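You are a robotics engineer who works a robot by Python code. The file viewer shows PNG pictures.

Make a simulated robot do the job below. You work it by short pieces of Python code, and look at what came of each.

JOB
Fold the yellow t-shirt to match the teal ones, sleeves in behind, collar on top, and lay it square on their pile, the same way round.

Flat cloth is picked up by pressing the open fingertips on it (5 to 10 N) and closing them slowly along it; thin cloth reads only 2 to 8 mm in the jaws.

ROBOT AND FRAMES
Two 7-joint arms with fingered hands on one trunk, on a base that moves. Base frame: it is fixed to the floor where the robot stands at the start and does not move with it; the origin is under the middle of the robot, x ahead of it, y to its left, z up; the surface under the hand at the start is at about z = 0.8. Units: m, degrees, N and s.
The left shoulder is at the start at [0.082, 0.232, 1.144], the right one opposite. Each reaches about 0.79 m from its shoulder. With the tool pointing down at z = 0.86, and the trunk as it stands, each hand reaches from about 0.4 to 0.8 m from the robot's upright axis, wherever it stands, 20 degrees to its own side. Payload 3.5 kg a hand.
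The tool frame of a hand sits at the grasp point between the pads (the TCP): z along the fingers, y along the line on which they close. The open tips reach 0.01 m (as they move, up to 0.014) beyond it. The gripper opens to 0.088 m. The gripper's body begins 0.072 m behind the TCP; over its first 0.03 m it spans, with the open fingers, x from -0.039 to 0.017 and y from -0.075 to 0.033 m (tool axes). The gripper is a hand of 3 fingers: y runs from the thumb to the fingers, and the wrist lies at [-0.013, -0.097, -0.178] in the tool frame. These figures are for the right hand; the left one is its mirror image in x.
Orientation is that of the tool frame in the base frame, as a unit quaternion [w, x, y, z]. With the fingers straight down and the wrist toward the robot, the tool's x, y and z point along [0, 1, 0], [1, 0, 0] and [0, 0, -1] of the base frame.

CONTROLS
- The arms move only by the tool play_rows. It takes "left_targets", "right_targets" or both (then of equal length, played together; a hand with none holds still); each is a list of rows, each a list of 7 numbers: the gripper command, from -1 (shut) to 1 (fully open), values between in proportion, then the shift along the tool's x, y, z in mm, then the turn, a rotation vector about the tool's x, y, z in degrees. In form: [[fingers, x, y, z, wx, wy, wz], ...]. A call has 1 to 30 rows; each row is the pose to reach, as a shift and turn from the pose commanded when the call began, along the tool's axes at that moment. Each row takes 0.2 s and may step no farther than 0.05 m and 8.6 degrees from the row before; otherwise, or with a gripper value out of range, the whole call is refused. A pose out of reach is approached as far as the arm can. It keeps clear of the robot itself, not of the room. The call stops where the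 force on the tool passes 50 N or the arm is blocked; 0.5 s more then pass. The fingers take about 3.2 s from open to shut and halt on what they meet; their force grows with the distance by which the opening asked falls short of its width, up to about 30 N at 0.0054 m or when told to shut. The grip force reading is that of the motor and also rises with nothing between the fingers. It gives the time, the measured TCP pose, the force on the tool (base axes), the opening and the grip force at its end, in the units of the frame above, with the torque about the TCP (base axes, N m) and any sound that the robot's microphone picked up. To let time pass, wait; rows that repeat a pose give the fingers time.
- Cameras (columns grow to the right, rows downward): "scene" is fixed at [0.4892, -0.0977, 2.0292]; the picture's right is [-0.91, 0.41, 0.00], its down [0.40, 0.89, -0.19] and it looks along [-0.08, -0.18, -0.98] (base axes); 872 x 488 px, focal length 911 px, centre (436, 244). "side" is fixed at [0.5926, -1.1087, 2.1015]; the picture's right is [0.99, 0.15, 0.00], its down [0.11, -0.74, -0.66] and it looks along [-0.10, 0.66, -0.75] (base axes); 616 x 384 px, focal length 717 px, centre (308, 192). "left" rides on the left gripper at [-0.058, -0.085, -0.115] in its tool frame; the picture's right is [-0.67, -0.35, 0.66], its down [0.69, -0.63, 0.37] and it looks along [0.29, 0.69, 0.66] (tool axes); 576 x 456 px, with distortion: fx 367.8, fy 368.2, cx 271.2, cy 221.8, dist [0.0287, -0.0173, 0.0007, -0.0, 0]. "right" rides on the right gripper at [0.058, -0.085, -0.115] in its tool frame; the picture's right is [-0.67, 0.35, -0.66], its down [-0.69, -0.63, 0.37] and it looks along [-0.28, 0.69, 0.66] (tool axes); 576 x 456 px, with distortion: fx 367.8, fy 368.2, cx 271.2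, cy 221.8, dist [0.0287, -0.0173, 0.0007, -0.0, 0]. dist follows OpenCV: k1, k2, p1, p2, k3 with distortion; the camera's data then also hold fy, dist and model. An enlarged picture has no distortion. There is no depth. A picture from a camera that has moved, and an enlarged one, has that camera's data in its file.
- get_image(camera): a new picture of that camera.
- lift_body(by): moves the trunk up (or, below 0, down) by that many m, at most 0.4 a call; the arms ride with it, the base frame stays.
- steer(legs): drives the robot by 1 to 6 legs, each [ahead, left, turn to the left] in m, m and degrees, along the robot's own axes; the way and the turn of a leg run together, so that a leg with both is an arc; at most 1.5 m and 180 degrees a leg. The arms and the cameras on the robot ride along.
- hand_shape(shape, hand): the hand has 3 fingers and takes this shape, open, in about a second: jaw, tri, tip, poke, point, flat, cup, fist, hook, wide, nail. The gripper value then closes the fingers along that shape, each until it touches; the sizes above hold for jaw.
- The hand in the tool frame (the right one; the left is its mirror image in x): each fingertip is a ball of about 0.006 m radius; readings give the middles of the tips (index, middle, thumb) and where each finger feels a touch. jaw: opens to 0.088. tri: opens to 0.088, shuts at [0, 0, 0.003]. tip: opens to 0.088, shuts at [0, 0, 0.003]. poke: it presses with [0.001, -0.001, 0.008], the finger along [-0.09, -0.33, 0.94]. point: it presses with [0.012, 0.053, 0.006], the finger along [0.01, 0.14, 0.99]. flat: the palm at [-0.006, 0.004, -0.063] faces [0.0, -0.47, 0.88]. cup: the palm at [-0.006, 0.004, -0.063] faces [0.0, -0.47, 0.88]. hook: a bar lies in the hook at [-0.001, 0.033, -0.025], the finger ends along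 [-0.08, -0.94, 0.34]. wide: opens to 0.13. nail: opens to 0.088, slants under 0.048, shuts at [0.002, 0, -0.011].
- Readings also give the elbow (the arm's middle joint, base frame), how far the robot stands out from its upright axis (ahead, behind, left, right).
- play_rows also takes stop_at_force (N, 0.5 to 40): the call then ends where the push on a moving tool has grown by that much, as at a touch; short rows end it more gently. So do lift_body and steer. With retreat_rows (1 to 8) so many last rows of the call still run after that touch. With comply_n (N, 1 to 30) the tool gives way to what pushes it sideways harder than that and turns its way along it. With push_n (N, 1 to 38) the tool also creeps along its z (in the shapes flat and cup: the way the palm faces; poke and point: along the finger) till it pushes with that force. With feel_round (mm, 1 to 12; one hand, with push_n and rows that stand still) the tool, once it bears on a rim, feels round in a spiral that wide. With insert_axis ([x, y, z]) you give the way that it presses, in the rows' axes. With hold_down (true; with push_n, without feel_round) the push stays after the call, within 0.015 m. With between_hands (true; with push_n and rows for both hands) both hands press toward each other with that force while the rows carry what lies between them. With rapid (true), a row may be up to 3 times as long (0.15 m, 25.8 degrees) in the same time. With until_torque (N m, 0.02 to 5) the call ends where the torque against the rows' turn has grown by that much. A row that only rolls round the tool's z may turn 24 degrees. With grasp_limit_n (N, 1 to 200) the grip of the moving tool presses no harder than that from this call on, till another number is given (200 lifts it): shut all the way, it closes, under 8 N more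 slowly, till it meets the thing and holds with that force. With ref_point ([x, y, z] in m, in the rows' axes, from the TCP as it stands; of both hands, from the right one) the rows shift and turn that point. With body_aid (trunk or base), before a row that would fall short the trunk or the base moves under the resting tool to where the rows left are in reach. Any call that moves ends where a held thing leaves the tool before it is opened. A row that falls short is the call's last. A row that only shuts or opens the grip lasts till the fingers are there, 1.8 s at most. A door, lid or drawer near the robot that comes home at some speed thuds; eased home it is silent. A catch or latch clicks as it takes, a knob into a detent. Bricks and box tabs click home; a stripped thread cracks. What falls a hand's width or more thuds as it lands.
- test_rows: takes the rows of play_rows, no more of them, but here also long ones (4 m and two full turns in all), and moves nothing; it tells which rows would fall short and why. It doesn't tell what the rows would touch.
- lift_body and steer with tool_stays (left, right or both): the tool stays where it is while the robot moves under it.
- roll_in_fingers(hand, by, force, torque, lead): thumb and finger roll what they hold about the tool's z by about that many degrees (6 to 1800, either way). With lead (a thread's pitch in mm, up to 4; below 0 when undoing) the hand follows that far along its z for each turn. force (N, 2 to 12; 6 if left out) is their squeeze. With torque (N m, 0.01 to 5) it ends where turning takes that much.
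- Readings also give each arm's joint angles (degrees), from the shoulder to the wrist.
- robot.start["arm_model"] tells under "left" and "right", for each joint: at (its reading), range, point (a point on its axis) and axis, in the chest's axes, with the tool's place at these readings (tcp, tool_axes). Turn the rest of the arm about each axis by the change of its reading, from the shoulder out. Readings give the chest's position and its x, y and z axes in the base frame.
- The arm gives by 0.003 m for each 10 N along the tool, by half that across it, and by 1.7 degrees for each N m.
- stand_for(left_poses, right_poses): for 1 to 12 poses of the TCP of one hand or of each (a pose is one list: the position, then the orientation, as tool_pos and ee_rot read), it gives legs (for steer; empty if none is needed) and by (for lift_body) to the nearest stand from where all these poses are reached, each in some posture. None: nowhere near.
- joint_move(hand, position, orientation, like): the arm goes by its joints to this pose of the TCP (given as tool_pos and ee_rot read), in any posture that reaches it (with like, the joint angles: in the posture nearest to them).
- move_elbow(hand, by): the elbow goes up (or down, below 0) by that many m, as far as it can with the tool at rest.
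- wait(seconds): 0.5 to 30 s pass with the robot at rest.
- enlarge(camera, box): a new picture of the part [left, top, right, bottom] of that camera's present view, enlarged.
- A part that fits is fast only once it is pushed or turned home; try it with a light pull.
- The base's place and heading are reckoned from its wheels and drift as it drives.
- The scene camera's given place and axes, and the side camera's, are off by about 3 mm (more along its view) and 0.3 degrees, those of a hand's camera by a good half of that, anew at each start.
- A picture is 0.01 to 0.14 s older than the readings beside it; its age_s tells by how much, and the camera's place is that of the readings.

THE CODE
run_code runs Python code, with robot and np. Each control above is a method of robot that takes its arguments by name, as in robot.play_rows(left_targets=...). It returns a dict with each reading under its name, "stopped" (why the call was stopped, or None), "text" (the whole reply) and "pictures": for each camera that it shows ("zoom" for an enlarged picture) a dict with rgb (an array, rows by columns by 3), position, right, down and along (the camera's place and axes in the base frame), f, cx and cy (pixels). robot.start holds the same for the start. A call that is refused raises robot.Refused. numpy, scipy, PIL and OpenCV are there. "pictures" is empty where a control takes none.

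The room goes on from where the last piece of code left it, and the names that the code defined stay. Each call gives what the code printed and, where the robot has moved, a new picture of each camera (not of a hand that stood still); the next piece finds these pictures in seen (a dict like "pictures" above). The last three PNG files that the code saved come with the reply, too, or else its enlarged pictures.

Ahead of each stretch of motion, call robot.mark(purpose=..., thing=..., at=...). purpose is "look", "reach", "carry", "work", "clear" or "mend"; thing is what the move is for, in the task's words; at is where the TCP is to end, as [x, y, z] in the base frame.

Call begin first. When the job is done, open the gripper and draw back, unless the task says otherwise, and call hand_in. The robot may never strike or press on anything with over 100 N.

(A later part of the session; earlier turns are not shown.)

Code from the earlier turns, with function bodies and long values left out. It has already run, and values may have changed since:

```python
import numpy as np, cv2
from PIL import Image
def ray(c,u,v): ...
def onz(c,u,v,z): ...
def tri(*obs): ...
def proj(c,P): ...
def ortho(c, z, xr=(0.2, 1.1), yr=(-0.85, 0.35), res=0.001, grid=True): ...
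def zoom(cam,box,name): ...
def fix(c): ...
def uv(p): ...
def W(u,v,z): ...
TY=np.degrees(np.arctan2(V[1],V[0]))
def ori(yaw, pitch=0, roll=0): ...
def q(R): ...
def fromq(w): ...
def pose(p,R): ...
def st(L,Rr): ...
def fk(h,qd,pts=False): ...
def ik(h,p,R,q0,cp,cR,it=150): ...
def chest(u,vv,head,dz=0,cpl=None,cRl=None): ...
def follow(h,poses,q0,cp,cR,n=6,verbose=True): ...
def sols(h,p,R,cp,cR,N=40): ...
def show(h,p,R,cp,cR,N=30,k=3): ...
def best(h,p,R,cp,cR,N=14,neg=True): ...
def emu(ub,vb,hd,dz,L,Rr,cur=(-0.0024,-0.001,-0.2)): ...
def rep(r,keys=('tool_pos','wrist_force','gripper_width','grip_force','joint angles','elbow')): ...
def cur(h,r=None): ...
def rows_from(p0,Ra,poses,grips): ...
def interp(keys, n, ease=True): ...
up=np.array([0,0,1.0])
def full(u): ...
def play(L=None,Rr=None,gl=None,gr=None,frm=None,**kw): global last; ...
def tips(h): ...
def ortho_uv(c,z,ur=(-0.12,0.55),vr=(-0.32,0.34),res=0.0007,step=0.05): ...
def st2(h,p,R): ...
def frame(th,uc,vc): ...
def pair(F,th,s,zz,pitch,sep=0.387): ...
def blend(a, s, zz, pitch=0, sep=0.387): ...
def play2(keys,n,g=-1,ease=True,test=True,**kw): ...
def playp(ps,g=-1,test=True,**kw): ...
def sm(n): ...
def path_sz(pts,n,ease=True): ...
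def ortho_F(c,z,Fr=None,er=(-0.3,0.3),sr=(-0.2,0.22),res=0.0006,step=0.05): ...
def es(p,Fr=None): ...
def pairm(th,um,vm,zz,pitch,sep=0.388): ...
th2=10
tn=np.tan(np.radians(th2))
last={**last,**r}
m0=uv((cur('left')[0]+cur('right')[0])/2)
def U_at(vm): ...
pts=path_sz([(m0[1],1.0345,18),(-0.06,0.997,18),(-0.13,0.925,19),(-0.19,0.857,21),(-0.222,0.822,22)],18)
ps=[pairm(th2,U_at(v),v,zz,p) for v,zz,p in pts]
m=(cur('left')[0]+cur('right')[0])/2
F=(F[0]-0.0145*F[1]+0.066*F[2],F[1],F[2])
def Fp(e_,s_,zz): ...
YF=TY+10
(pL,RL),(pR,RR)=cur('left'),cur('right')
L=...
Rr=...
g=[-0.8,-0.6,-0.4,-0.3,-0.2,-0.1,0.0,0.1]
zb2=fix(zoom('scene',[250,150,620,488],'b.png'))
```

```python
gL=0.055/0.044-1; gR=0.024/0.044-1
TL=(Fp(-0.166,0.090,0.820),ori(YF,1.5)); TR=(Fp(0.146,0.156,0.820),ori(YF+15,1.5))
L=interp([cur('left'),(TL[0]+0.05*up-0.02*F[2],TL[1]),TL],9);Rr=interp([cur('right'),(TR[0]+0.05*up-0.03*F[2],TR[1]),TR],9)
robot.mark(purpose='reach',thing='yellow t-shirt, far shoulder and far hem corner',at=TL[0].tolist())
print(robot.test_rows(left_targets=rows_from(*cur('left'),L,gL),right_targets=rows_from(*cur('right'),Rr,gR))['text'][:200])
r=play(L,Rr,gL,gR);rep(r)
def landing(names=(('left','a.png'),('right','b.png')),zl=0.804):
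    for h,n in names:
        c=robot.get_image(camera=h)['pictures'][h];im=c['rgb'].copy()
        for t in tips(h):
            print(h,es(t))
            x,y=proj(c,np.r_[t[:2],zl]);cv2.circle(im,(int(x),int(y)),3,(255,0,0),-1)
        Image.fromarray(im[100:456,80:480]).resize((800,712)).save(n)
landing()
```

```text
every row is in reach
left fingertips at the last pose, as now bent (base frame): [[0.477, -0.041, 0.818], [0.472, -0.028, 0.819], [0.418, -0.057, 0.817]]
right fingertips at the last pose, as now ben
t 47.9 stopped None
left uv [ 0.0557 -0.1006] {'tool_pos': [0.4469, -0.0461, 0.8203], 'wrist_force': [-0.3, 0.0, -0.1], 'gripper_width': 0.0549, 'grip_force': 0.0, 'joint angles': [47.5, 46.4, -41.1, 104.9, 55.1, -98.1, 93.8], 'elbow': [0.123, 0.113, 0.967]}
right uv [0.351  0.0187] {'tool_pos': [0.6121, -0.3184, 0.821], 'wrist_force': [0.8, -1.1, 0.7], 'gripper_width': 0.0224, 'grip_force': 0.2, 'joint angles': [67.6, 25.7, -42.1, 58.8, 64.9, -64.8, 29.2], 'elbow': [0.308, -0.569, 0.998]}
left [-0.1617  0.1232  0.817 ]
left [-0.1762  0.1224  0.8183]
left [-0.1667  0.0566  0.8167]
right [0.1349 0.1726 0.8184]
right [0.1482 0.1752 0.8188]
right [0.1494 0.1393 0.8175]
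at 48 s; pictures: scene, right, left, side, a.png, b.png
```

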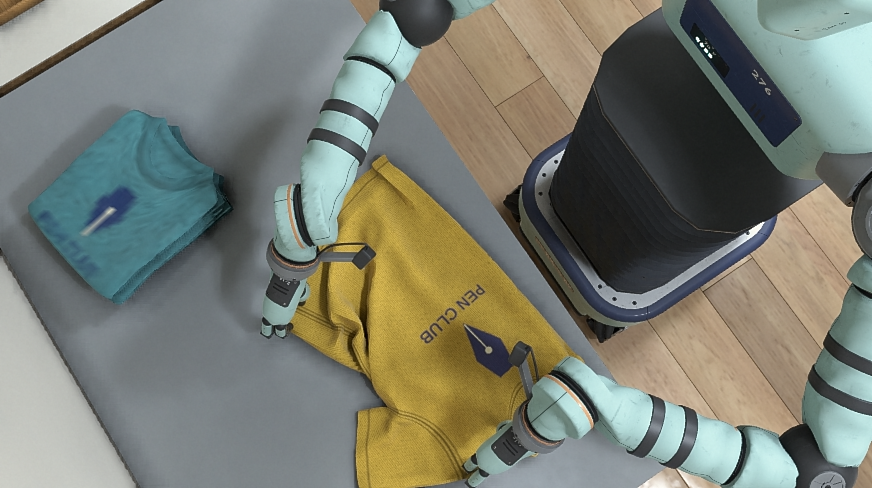

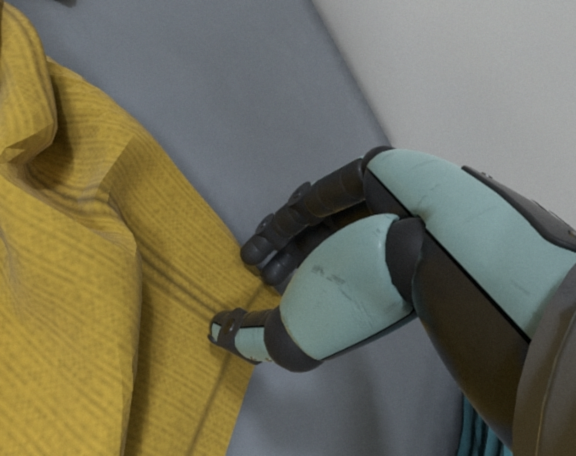

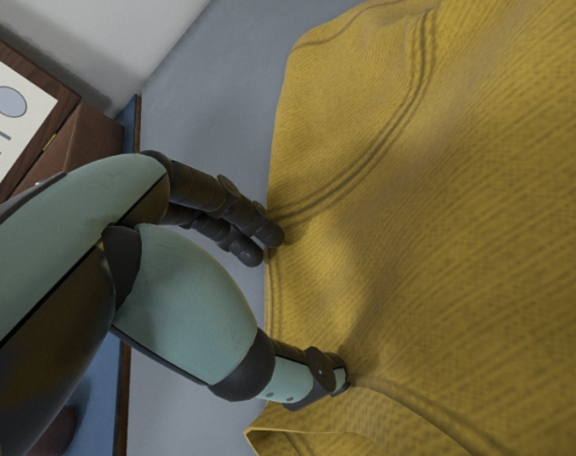

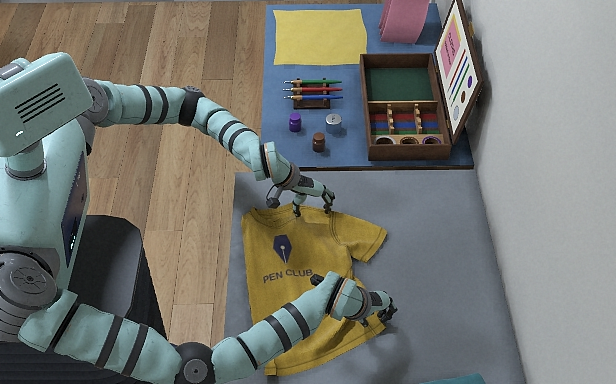

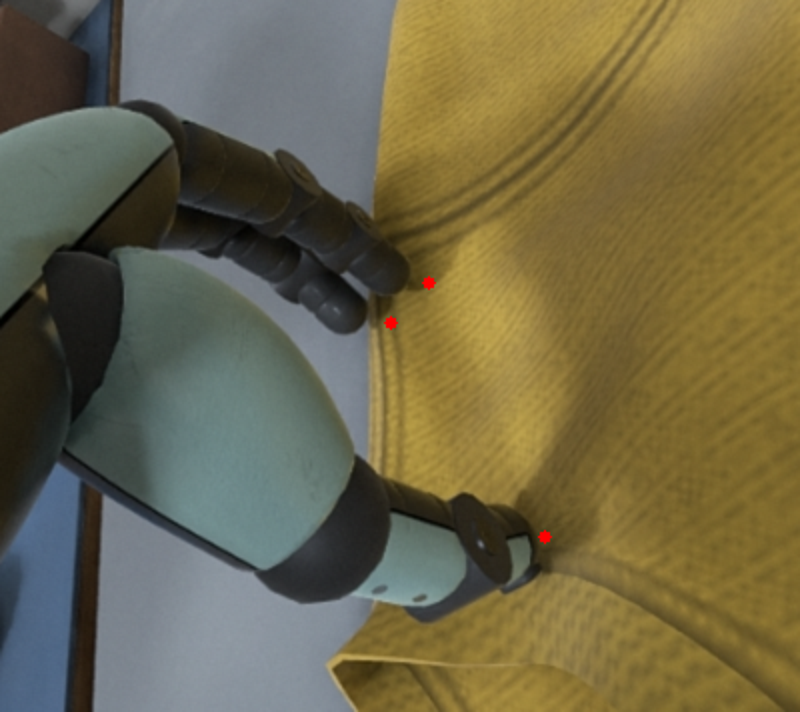

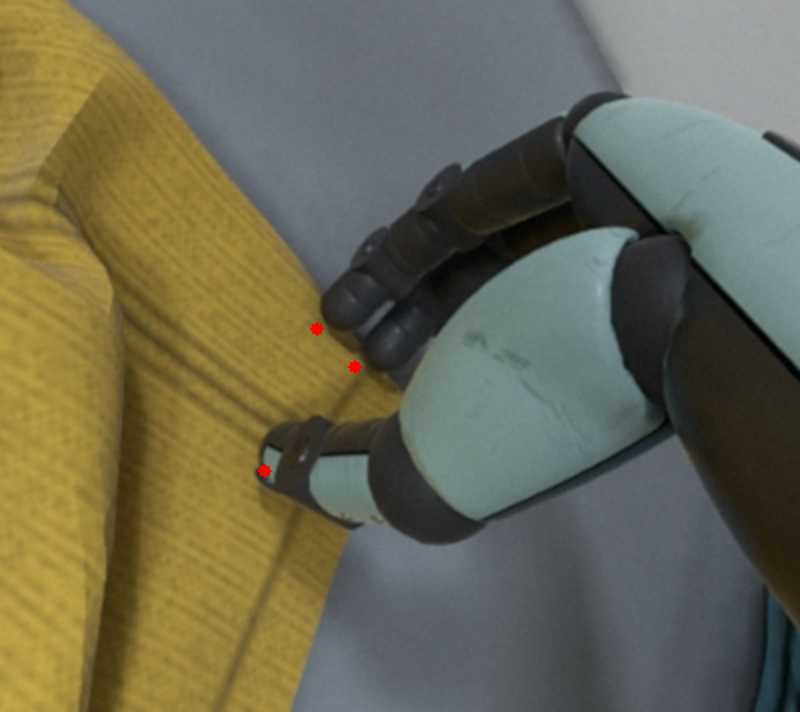

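```python
TL=(Fp(-0.163,0.090,0.813),ori(YF,1.5)); TR=(Fp(0.147,0.150,0.813),ori(YF+15,1.5))
L=[(TL[0]+0.003*up,TL[1])]+[TL]*3;Rr=[(TR[0]+0.003*up,TR[1])]+[TR]*3
r=play(L,Rr,gL,gR,push_n=5);rep(r)
robot.mark(purpose='mend',thing='yellow t-shirt: smooth the ruck out of the far hem corner',at=Fp(0.205,0.158,0.811).tolist())
(pL,RL),(pR,RR)=cur('left'),cur('right')
Rr=interp([(pR,RR),(Fp(0.205,0.158,pR[2]),ori(YF,1.5))],10)
r=play(None,Rr,None,gR,push_n=5);rep(r)
zb2=fix(zoom('scene',[220,150,620,488],'b.png'))
Image.fromarray(ortho_F(zb2,0.808,sr=(-0.14,0.3))).save('b.png')
```

```text
t 49.3 stopped None
left uv [ 0.0591 -0.0996] {'tool_pos': [0.4484, -0.0493, 0.8113], 'wrist_force': [0.7, -0.5, 6.3], 'gripper_width': 0.0547, 'grip_force': 0.0, 'joint angles': [47.3, 45.3, -41.8, 103.2, 53.6, -96.7, 93.2], 'elbow': [0.124, 0.109, 0.963]}
right uv [0.355  0.0128] {'tool_pos': [0.6069, -0.3233, 0.8121], 'wrist_force': [0.8, -0.5, 3.7], 'gripper_width': 0.0239, 'grip_force': 0.0, 'joint angles': [66.1, 26.2, -42.4, 59.9, 64.0, -63.9, 28.9], 'elbow': [0.305, -0.574, 0.992]}
t 51.9 stopped None
left uv [ 0.0592 -0.0997] {'tool_pos': [0.4483, -0.0495, 0.8109], 'wrist_force': [1.4, -0.5, 4.8], 'gripper_width': 0.0249, 'grip_force': 0.3, 'joint angles': [47.2, 45.3, -41.9, 103.5, 53.1, -96.6, 93.3], 'elbow': [0.124, 0.109, 0.962]}
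right uv [0.4096 0.0313] {'tool_pos': [0.6339, -0.3742, 0.8115], 'wrist_force': [-1.0, 1.0, 6.1], 'gripper_width': 0.0258, 'grip_force': 0.1, 'joint angles': [65.8, 28.2, -40.7, 57.8, 57.2, -66.6, 43.2], 'elbow': [0.305, -0.585, 0.995]}
at 52 s; pictures: scene, right, left, side, b.png
```

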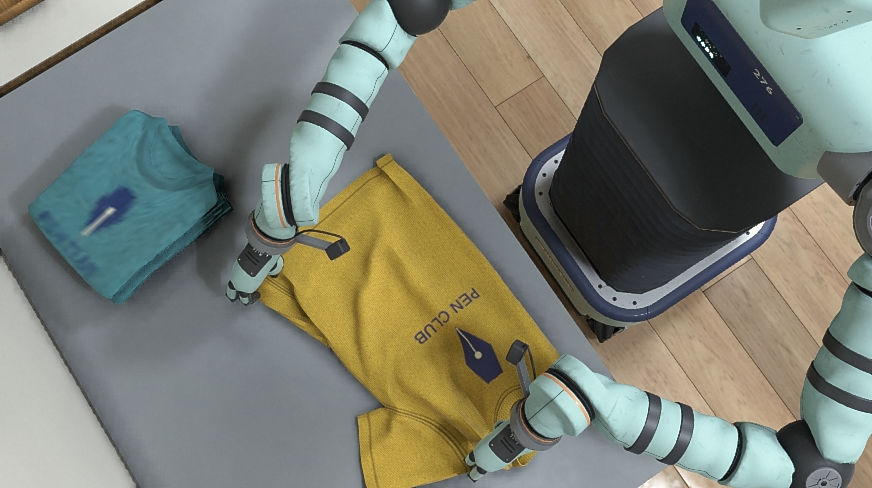

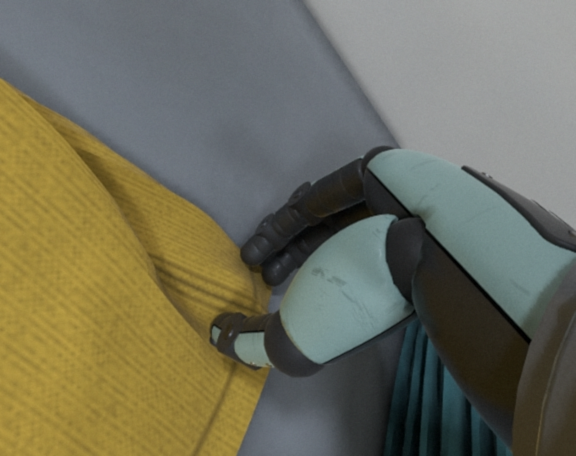

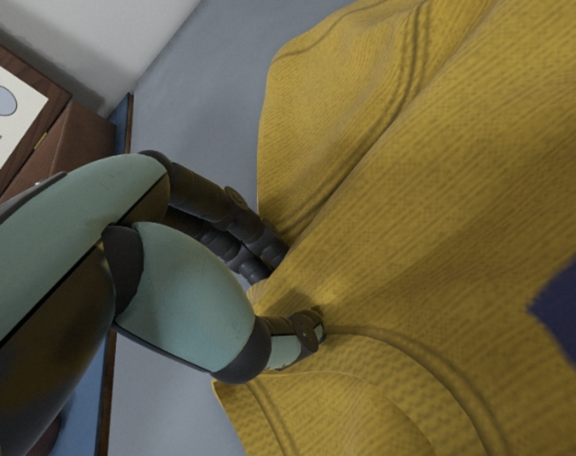

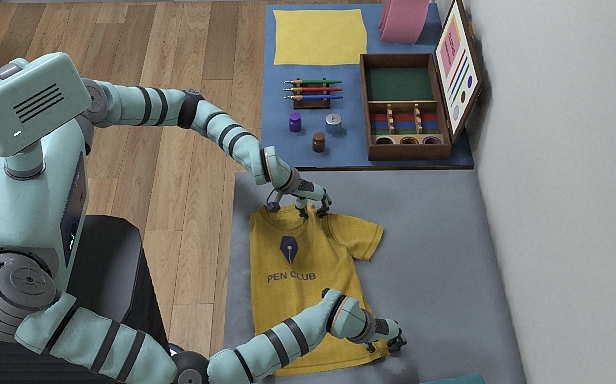

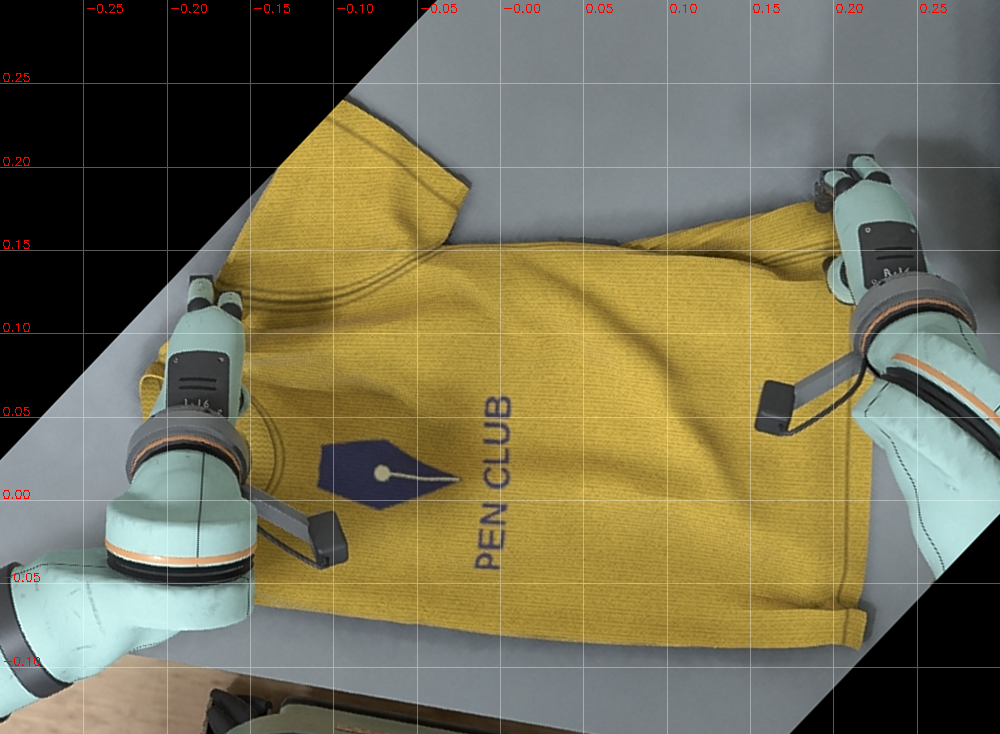

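```python
(pL,RL),(pR,RR)=cur('left'),cur('right')
gL2=0.025/0.044-1;gR2=0.072/0.044-1
TR=(Fp(0.197,0.087,0.819),ori(YF,1.5))
Rr=[(pR+0.010*up,RR),(pR+0.024*up-0.004*F[2],RR)]+interp([(pR+0.024*up-0.004*F[2],RR),(Fp(0.2,0.12,0.85),TR[1]),(Fp(0.198,0.092,0.84),TR[1]),TR],9,ease=False)
L=[(pL,RL)]*len(Rr)
robot.mark(purpose='reach',thing='yellow t-shirt, hem at the far fold line',at=TR[0].tolist())
r=play(L,Rr,gL2,[gR]+[gR2]*10);rep(r)
landing((('right','a.png'),))
za=zoom('side',[250,290,430,384],'b.png')
```

```text
t 55.1 stopped None
left uv [ 0.0596 -0.0994] {'tool_pos': [0.4487, -0.0498, 0.8119], 'wrist_force': [0.8, -0.5, 7.0], 'gripper_width': 0.0249, 'grip_force': 0.0, 'joint angles': [47.3, 45.3, -41.8, 103.4, 53.5, -96.8, 93.3], 'elbow': [0.124, 0.109, 0.963]}
right uv [ 0.4153 -0.0397] {'tool_pos': [0.5648, -0.3913, 0.817], 'wrist_force': [0.4, -2.3, -1.3], 'gripper_width': 0.072, 'grip_force': 0.0, 'joint angles': [54.8, 36.6, -39.3, 84.9, 56.1, -78.4, 57.3], 'elbow': [0.275, -0.647, 0.967]}
right [0.1919 0.1297 0.8149]
right [0.2059 0.129  0.8157]
right [0.1977 0.0449 0.8141]
at 55 s; pictures: scene, right, side, a.png, b.png
```

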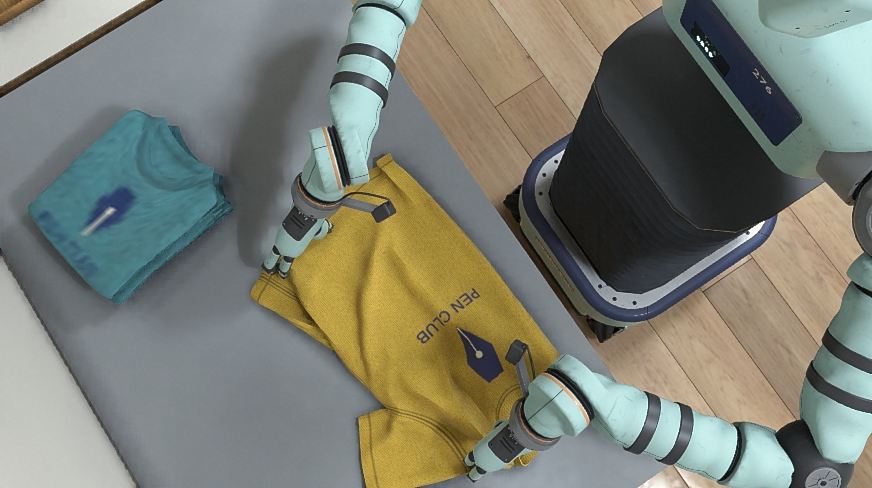

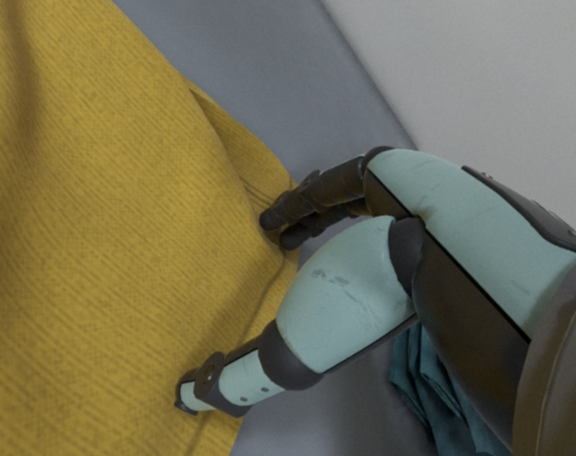

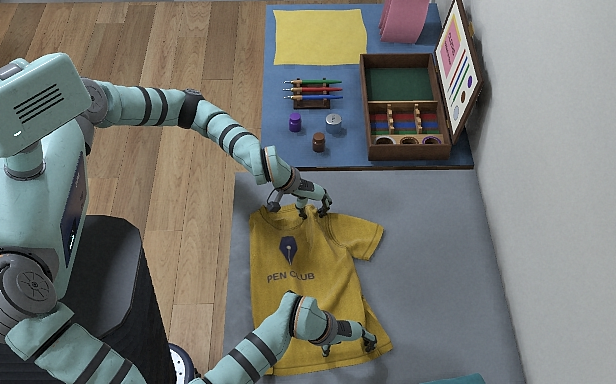

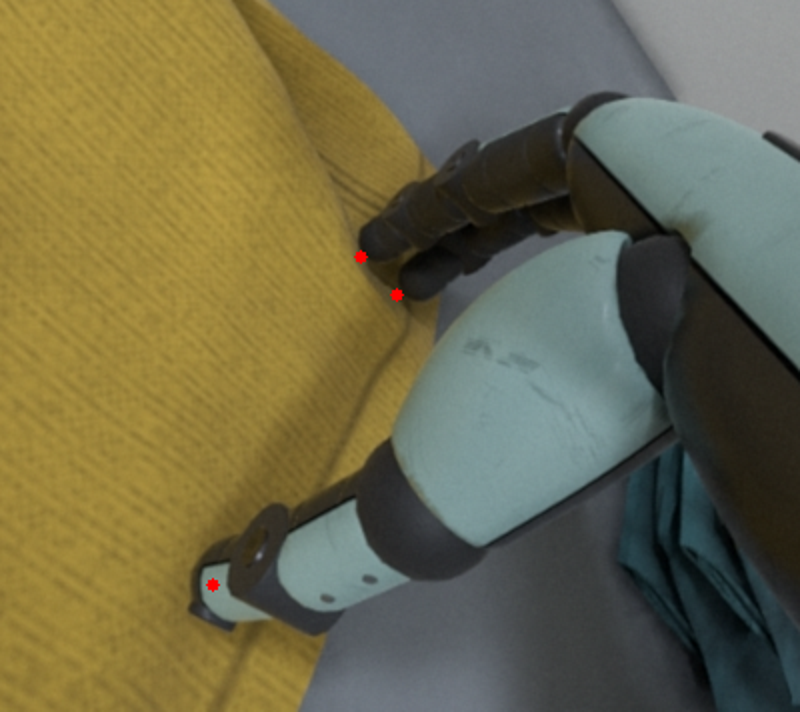

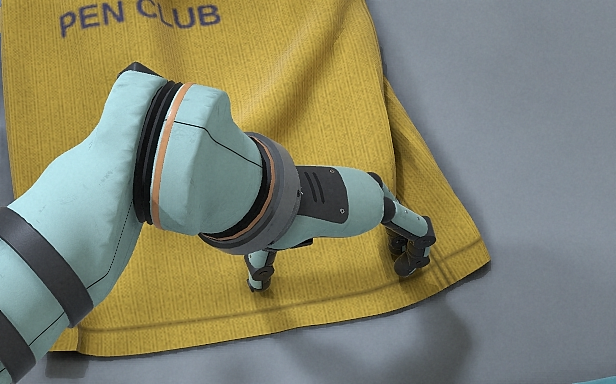

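```python
za=zoom('side',[300,335,400,384],'a.png')
im=za['rgb'].astype(float);im=(255*(im/255)**0.55).astype(np.uint8);Image.fromarray(im).resize((1232,768),Image.LANCZOS).save('a.png')
```

```text
at 55 s; pictures: a.png
```

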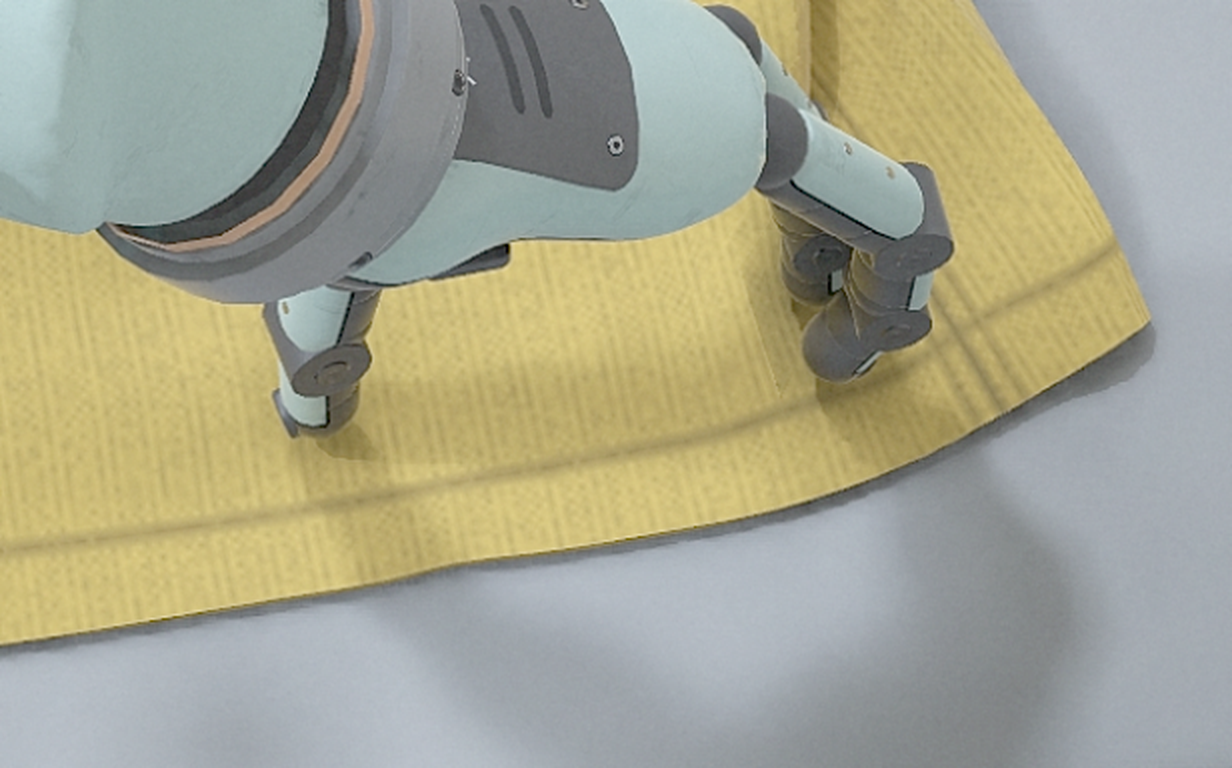

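```python
(pL,RL),(pR,RR)=cur('left'),cur('right')
RT=ori(YF,1.0)
Rr=[(Fp(0.193,0.087,0.825),RT),(Fp(0.178,0.087,0.829),RT),(Fp(0.165,0.087,0.825),RT),(Fp(0.162,0.087,0.818),RT),(Fp(0.162,0.087,0.814),RT)]
robot.mark(purpose='reach',thing='yellow t-shirt, pinch at the far fold line',at=Fp(0.162,0.087,0.811).tolist())
r=play([(pL,RL)]*5,Rr,gL2,gR2)
rl=[[gL2,0,0,0,0,0,0]]*4;rr=[[gR2,0,0,0,0,0,0]]*4
r=robot.play_rows(left_targets=rl,right_targets=rr,push_n=8);last={**last,**r};rep(r)
n=14
rl=[[float(g),0,0,0,0,0,0] for g in list(np.r_[[gL2]*8,np.linspace(gL2,-1,7)[1:]])+[-1,-1]]
rr=[[float(g),0,0,0,0,0,0] for g in list(np.linspace(gR2,-1,n+1)[1:])+[-1,-1]]
r=robot.play_rows(left_targets=rl,right_targets=rr,push_n=8);last={**last,**r};rep(r);print(last['left_fingertips'],last['right_fingertips'])
za=zoom('side',[270,310,400,384],'a.png')
zb2=fix(zoom('scene',[220,150,620,488],'b.png'))
Image.fromarray(ortho_F(zb2,0.808,sr=(-0.14,0.3))).save('b.png')
```

```text
t 57.8 stopped None
left uv [ 0.0593 -0.0998] {'tool_pos': [0.4482, -0.0496, 0.8111], 'wrist_force': [-0.2, -0.7, 6.8], 'gripper_width': 0.0268, 'grip_force': 12.1, 'joint angles': [47.3, 45.2, -41.9, 103.1, 53.3, -96.5, 93.1], 'elbow': [0.124, 0.109, 0.963]}
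right uv [ 0.3798 -0.0457] {'tool_pos': [0.5531, -0.3572, 0.8109], 'wrist_force': [0.3, -0.2, 8.0], 'gripper_width': 0.0714, 'grip_force': 0.1, 'joint angles': [55.9, 32.1, -41.0, 83.9, 53.5, -80.6, 61.5], 'elbow': [0.278, -0.623, 0.96]}
t 65.5 stopped None
left uv [ 0.0595 -0.0996] {'tool_pos': [0.4485, -0.0497, 0.8101], 'wrist_force': [-0.2, 0.1, 8.9], 'gripper_width': 0.0053, 'grip_force': 29.7, 'joint angles': [47.1, 45.2, -41.9, 103.1, 52.5, -95.9, 93.0], 'elbow': [0.124, 0.108, 0.962]}
right uv [ 0.3794 -0.046 ] {'tool_pos': [0.5528, -0.3569, 0.8109], 'wrist_force': [1.5, -1.7, 8.3], 'gripper_width': 0.0078, 'grip_force': 29.8, 'joint angles': [55.7, 32.1, -40.9, 84.0, 53.1, -80.2, 61.5], 'elbow': [0.277, -0.623, 0.959]}
[[-0.0035, 0.0087, 0.003], [0.0084, 0.0077, 0.0022], [-0.0011, -0.0033, 0.0012]] [[0.0061, 0.0098, 0.0029], [-0.01, 0.0109, 0.0024], [0.0011, -0.0032, -0.0002]]
at 66 s; pictures: scene, right, left, side, a.png, b.png
```

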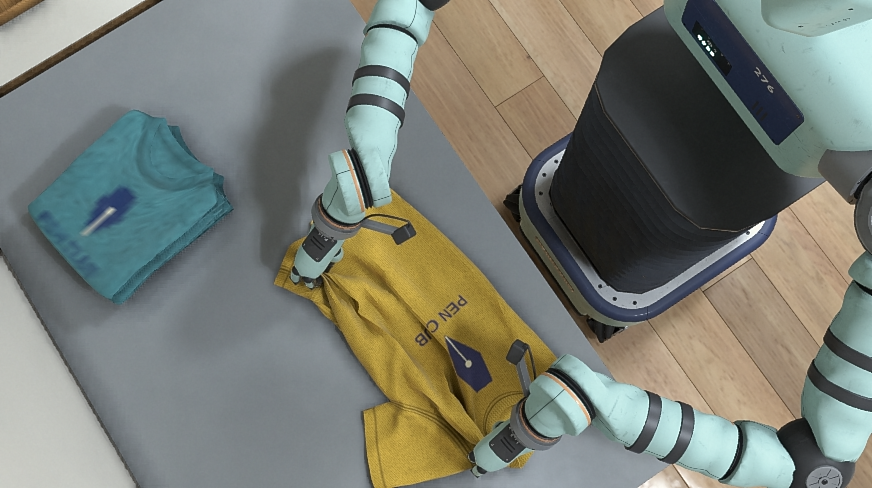

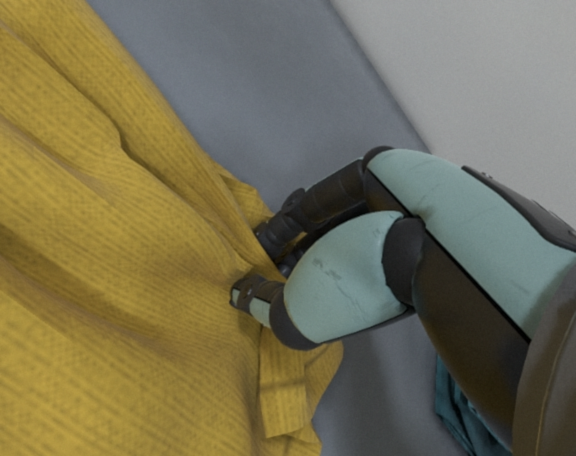

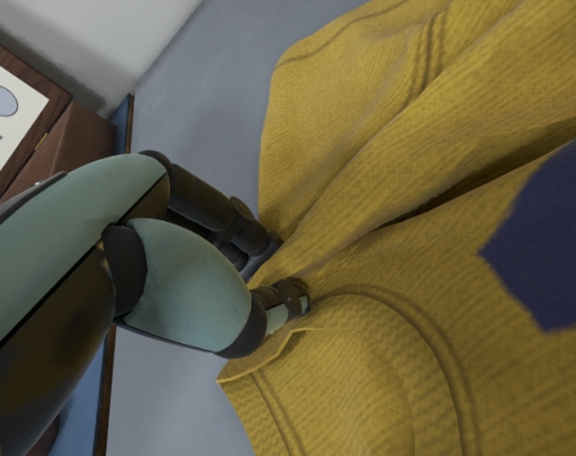

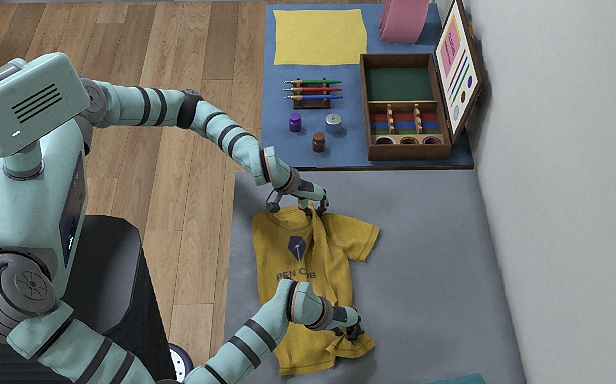

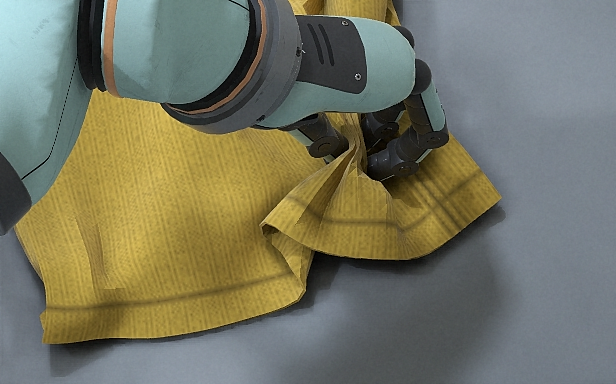

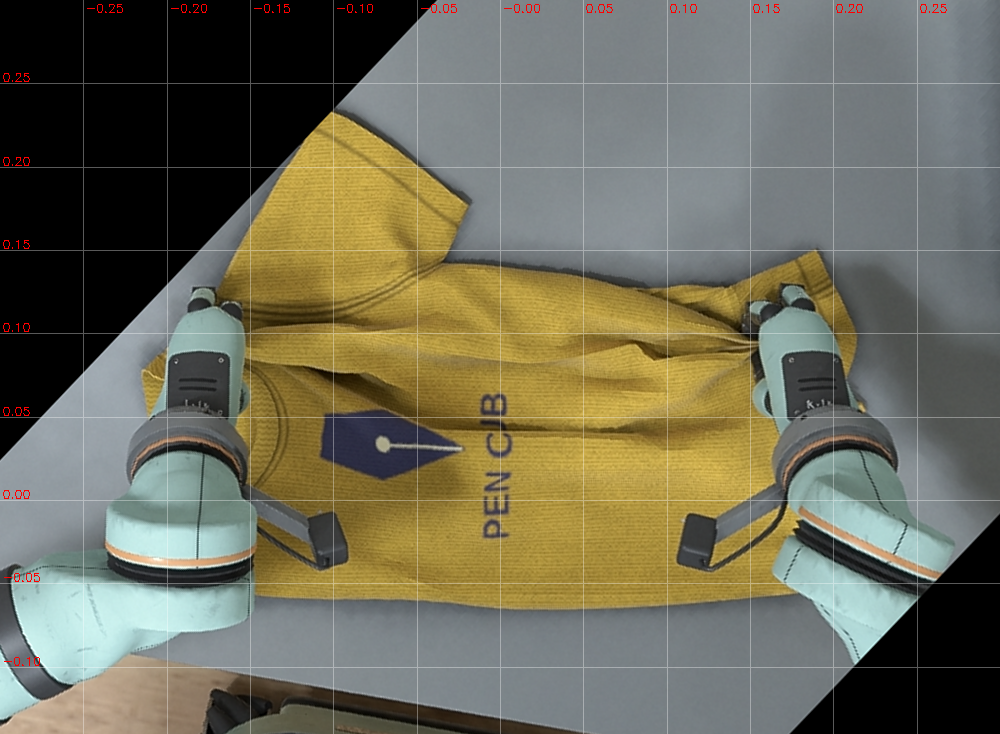

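```python
eL=es(cur('left')[0]);eR=es(cur('right')[0]);SEP=np.linalg.norm(cur('left')[0]-cur('right')[0])+0.003;print(eL,eR,SEP)
def pair2(sL,zL,sR,zR,pitch,e0=None,sep=None):
    sep=sep or SEP;de=np.sqrt(sep**2-(sL-sR)**2-(zL-zR)**2);em=(eL[0]+eR[0])/2 if e0 is None else e0
    yaw=YF+np.degrees(np.arctan2(sR-sL,de))
    return (Fp(em-de/2,sL,zL),ori(yaw,pitch)),(Fp(em+de/2,sR,zR),ori(yaw,pitch))
pts=path_sz([(0.090,0.811,0.087,0.812,1),(0.075,0.84,0.073,0.838,0),(0.02,0.905,0.027,0.893,-4),(-0.03,0.953,-0.012,0.927,-8),(-0.055,0.968,-0.028,0.936,-10)],15)
ps=[pair2(*p) for p in pts]
robot.mark(purpose='work',thing='yellow t-shirt: lift the far fold line so the sleeve hangs behind',at=ps[-1][0][0].tolist())
r=playp(ps)
za=zoom('side',[210,140,430,384],'a.png')
zb2=fix(zoom('scene',[260,140,640,488],'b.png'))
```

```text
[-0.1631  0.0901  0.8101] [0.1613 0.0873 0.8109] 0.3274240589105561
t 69.1 stopped None
left uv [ 0.0846 -0.2407] {'tool_pos': [0.3132, -0.0972, 0.9649], 'wrist_force': [-0.3, 0.8, -1.5], 'gripper_width': 0.0047, 'grip_force': 29.7, 'joint angles': [69.3, 62.2, -45.2, 133.7, 114.4, -135.0, 142.4], 'elbow': [0.148, 0.149, 1.092]}
right uv [ 0.4001 -0.1583] {'tool_pos': [0.4453, -0.3953, 0.9321], 'wrist_force': [2.2, -1.3, -1.8], 'gripper_width': 0.0061, 'grip_force': 30.4, 'joint angles': [61.5, 47.0, -36.8, 112.1, 93.1, -116.5, 84.1], 'elbow': [0.289, -0.682, 1.023]}
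at 69 s; pictures: scene, right, left, side, a.png, b.png
```

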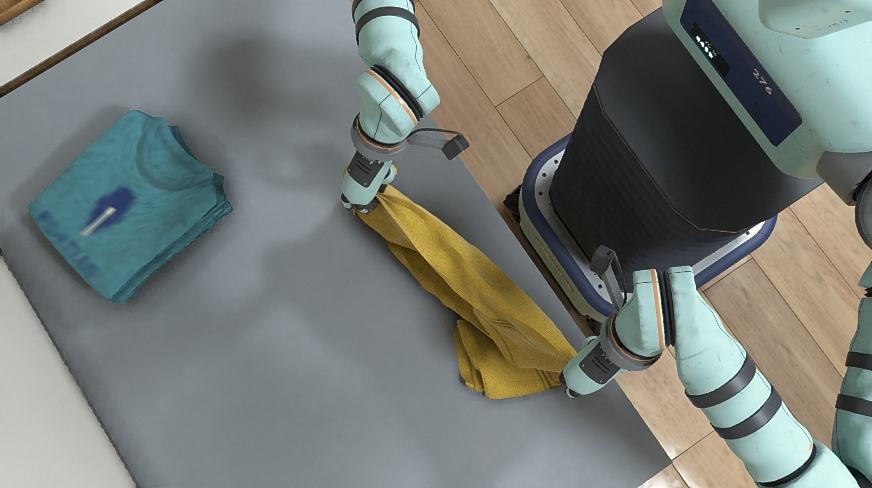

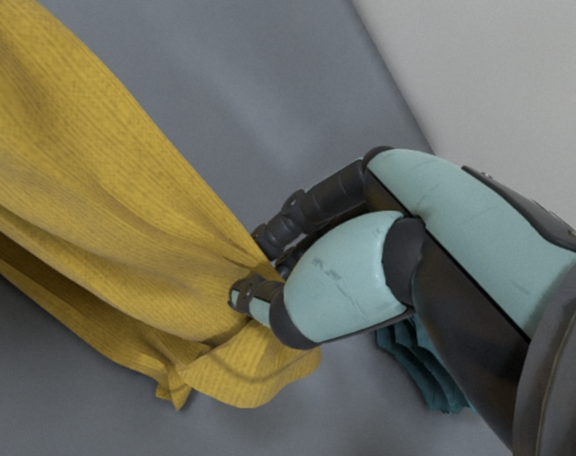

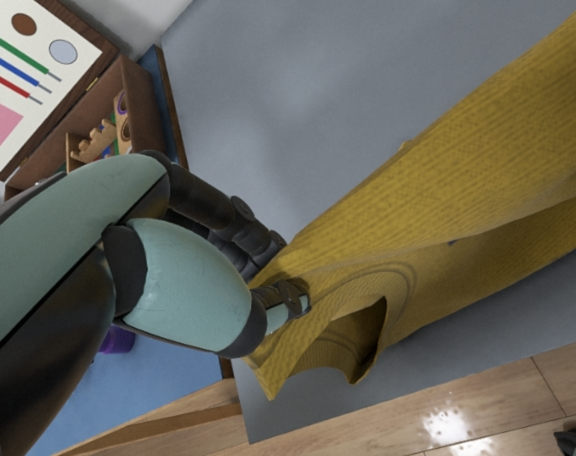

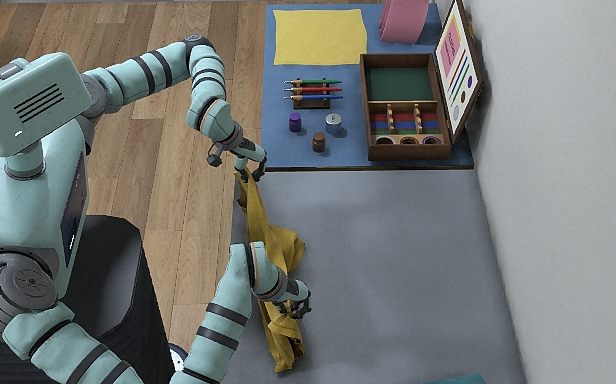

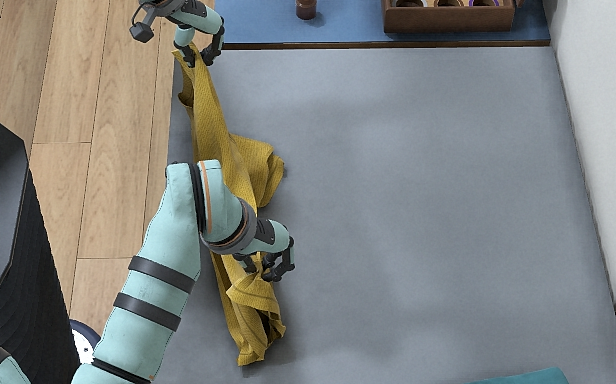

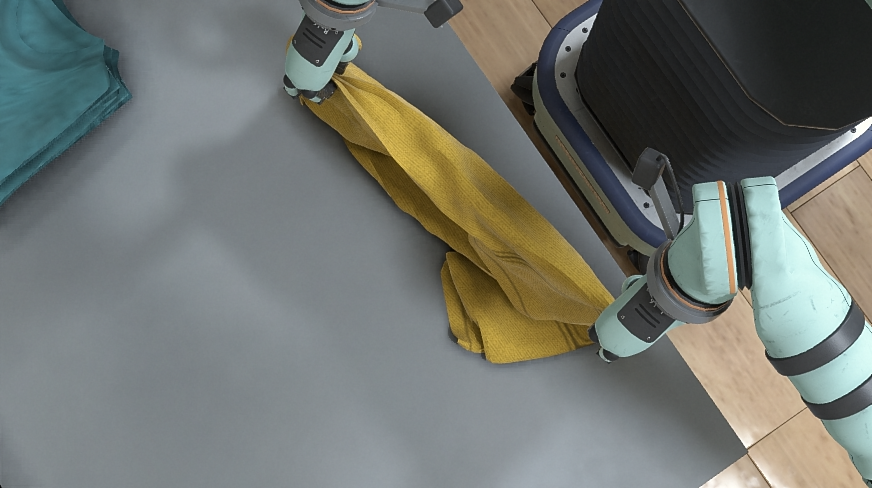

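```python
za=zoom('side',[230,190,330,290],'a.png')
zb2=fix(zoom('scene',[420,280,590,420],'b.png'))
zc2=zoom('side',[235,290,335,380],'c.png')
```

```text
at 70 s; pictures: a.png, b.png, c.png
```

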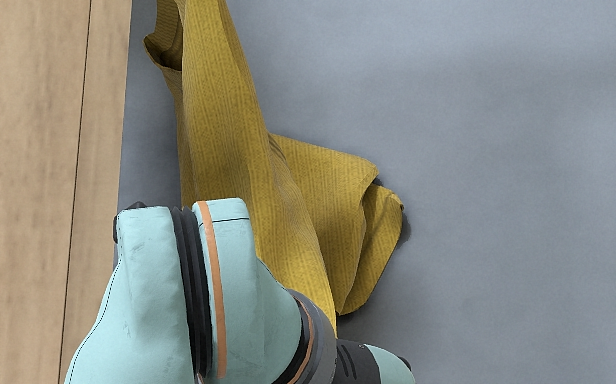

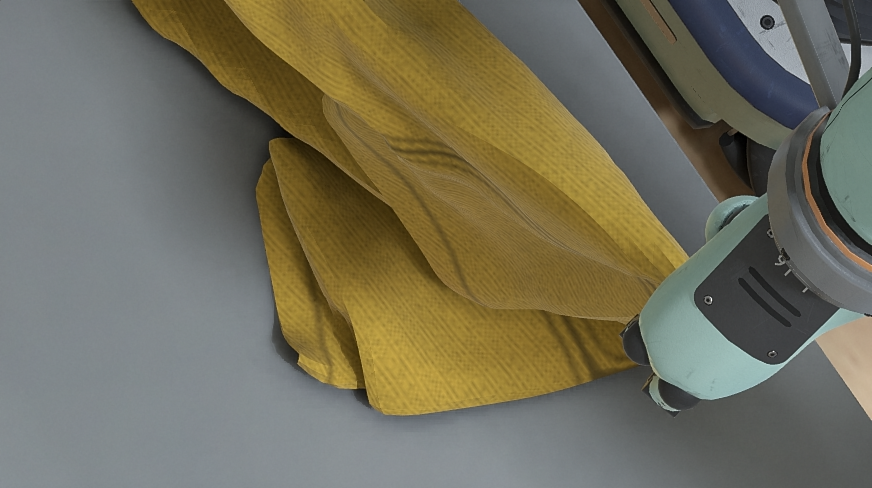

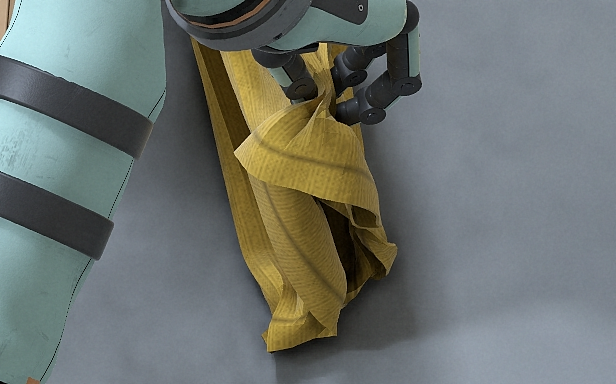

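```python
zs2=fix(zoom('scene',[300,150,640,440],'a.png'))
Image.fromarray(ortho_F(zs2,0.81,sr=(-0.14,0.16))).save('a.png')
print(es(fix(seen['scene'])['position']))
for zz in(0.81,0.83,0.85): print(zz,es(onz(zb2,485,307,zz)))
rc=seen['right'];lc=seen['left']
print('hem near corner',es(onz(rc,178,410,0.805)),es(onz(zc2,268,350,0.805)))
print('near edge',es(onz(rc,0,275,0.805)),es(onz(rc,90,345,0.805)),es(onz(lc,576,250,0.805)),es(onz(lc,450,312,0.805)),es(onz(lc,385,345,0.805)))
print('collar',tri((lc,354,383),(za,145,38)),es(tri((lc,354,383),(za,145,38))[0]))
```

```text
[-0.1044  0.1127  2.0292]
0.81 [-0.1207 -0.0109  0.81  ]
0.83 [-0.1205 -0.0089  0.83  ]
0.85 [-0.1202 -0.0069  0.85  ]
hem near corner [ 0.2203 -0.0599  0.805 ] [ 0.2103 -0.0588  0.805 ]
near edge [ 0.0857 -0.0689  0.805 ] [ 0.1488 -0.0655  0.805 ] [-0.0555 -0.0764  0.805 ] [-0.138  -0.0685  0.805 ] [-0.191 -0.064  0.805]
collar (array([ 0.2739, -0.0655,  0.857 ]), [0.0015, 0.0015]) [-0.2058 -0.08    0.857 ]
at 70 s; pictures: a.png
```

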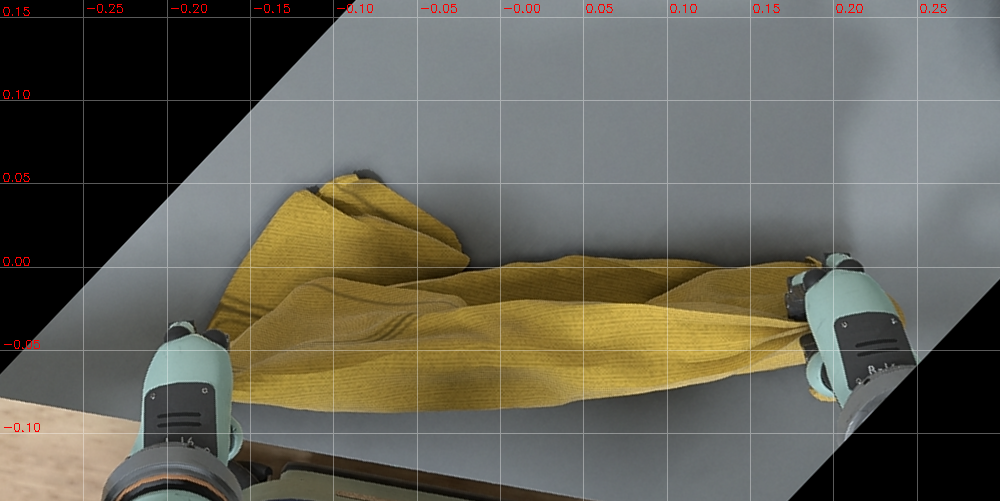

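```python
pts=[(-0.066,0.968,-0.033,0.935,-14),(-0.080,0.966,-0.040,0.934,-19),(-0.088,0.960,-0.043,0.932,-22),(-0.088,0.950,-0.042,0.927,-22)]
pts+=list(path_sz([(-0.088,0.950,-0.042,0.927,-22),(-0.06,0.938,-0.025,0.919,-22),(-0.02,0.917,0.003,0.902,-22),(0.015,0.888,0.028,0.879,-22),(0.04,0.858,0.048,0.853,-22)],10))
ps=[pair2(*p) for p in pts]
robot.mark(purpose='work',thing='yellow t-shirt: fold the far side and sleeve under',at=pair2(0.066,0.82,0.07,0.82,-22)[0][0].tolist())
r=playp(ps)
if r:
    za=zoom('side',[220,170,400,384],'a.png')
    zs2=fix(zoom('scene',[280,140,640,470],'b.png'))
    Image.fromarray(ortho_F(zs2,0.815,sr=(-0.14,0.16))).save('b.png')
```

```text
t 72.9 stopped None
left uv [ 0.0661 -0.1495] {'tool_pos': [0.4003, -0.0643, 0.8572], 'wrist_force': [-0.9, 1.4, -0.2], 'gripper_width': 0.0047, 'grip_force': 30.4, 'joint angles': [53.7, 45.4, -35.1, 101.7, 93.9, -124.3, 103.4], 'elbow': [0.149, 0.106, 0.989]}
right uv [ 0.3875 -0.084 ] {'tool_pos': [0.5166, -0.371, 0.8529], 'wrist_force': [0.2, 0.2, 0.2], 'gripper_width': 0.0061, 'grip_force': 30.2, 'joint angles': [66.4, 32.3, -40.6, 77.2, 86.7, -109.8, 67.0], 'elbow': [0.308, -0.604, 1.007]}
at 73 s; pictures: scene, right, left, side, a.png, b.png
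```

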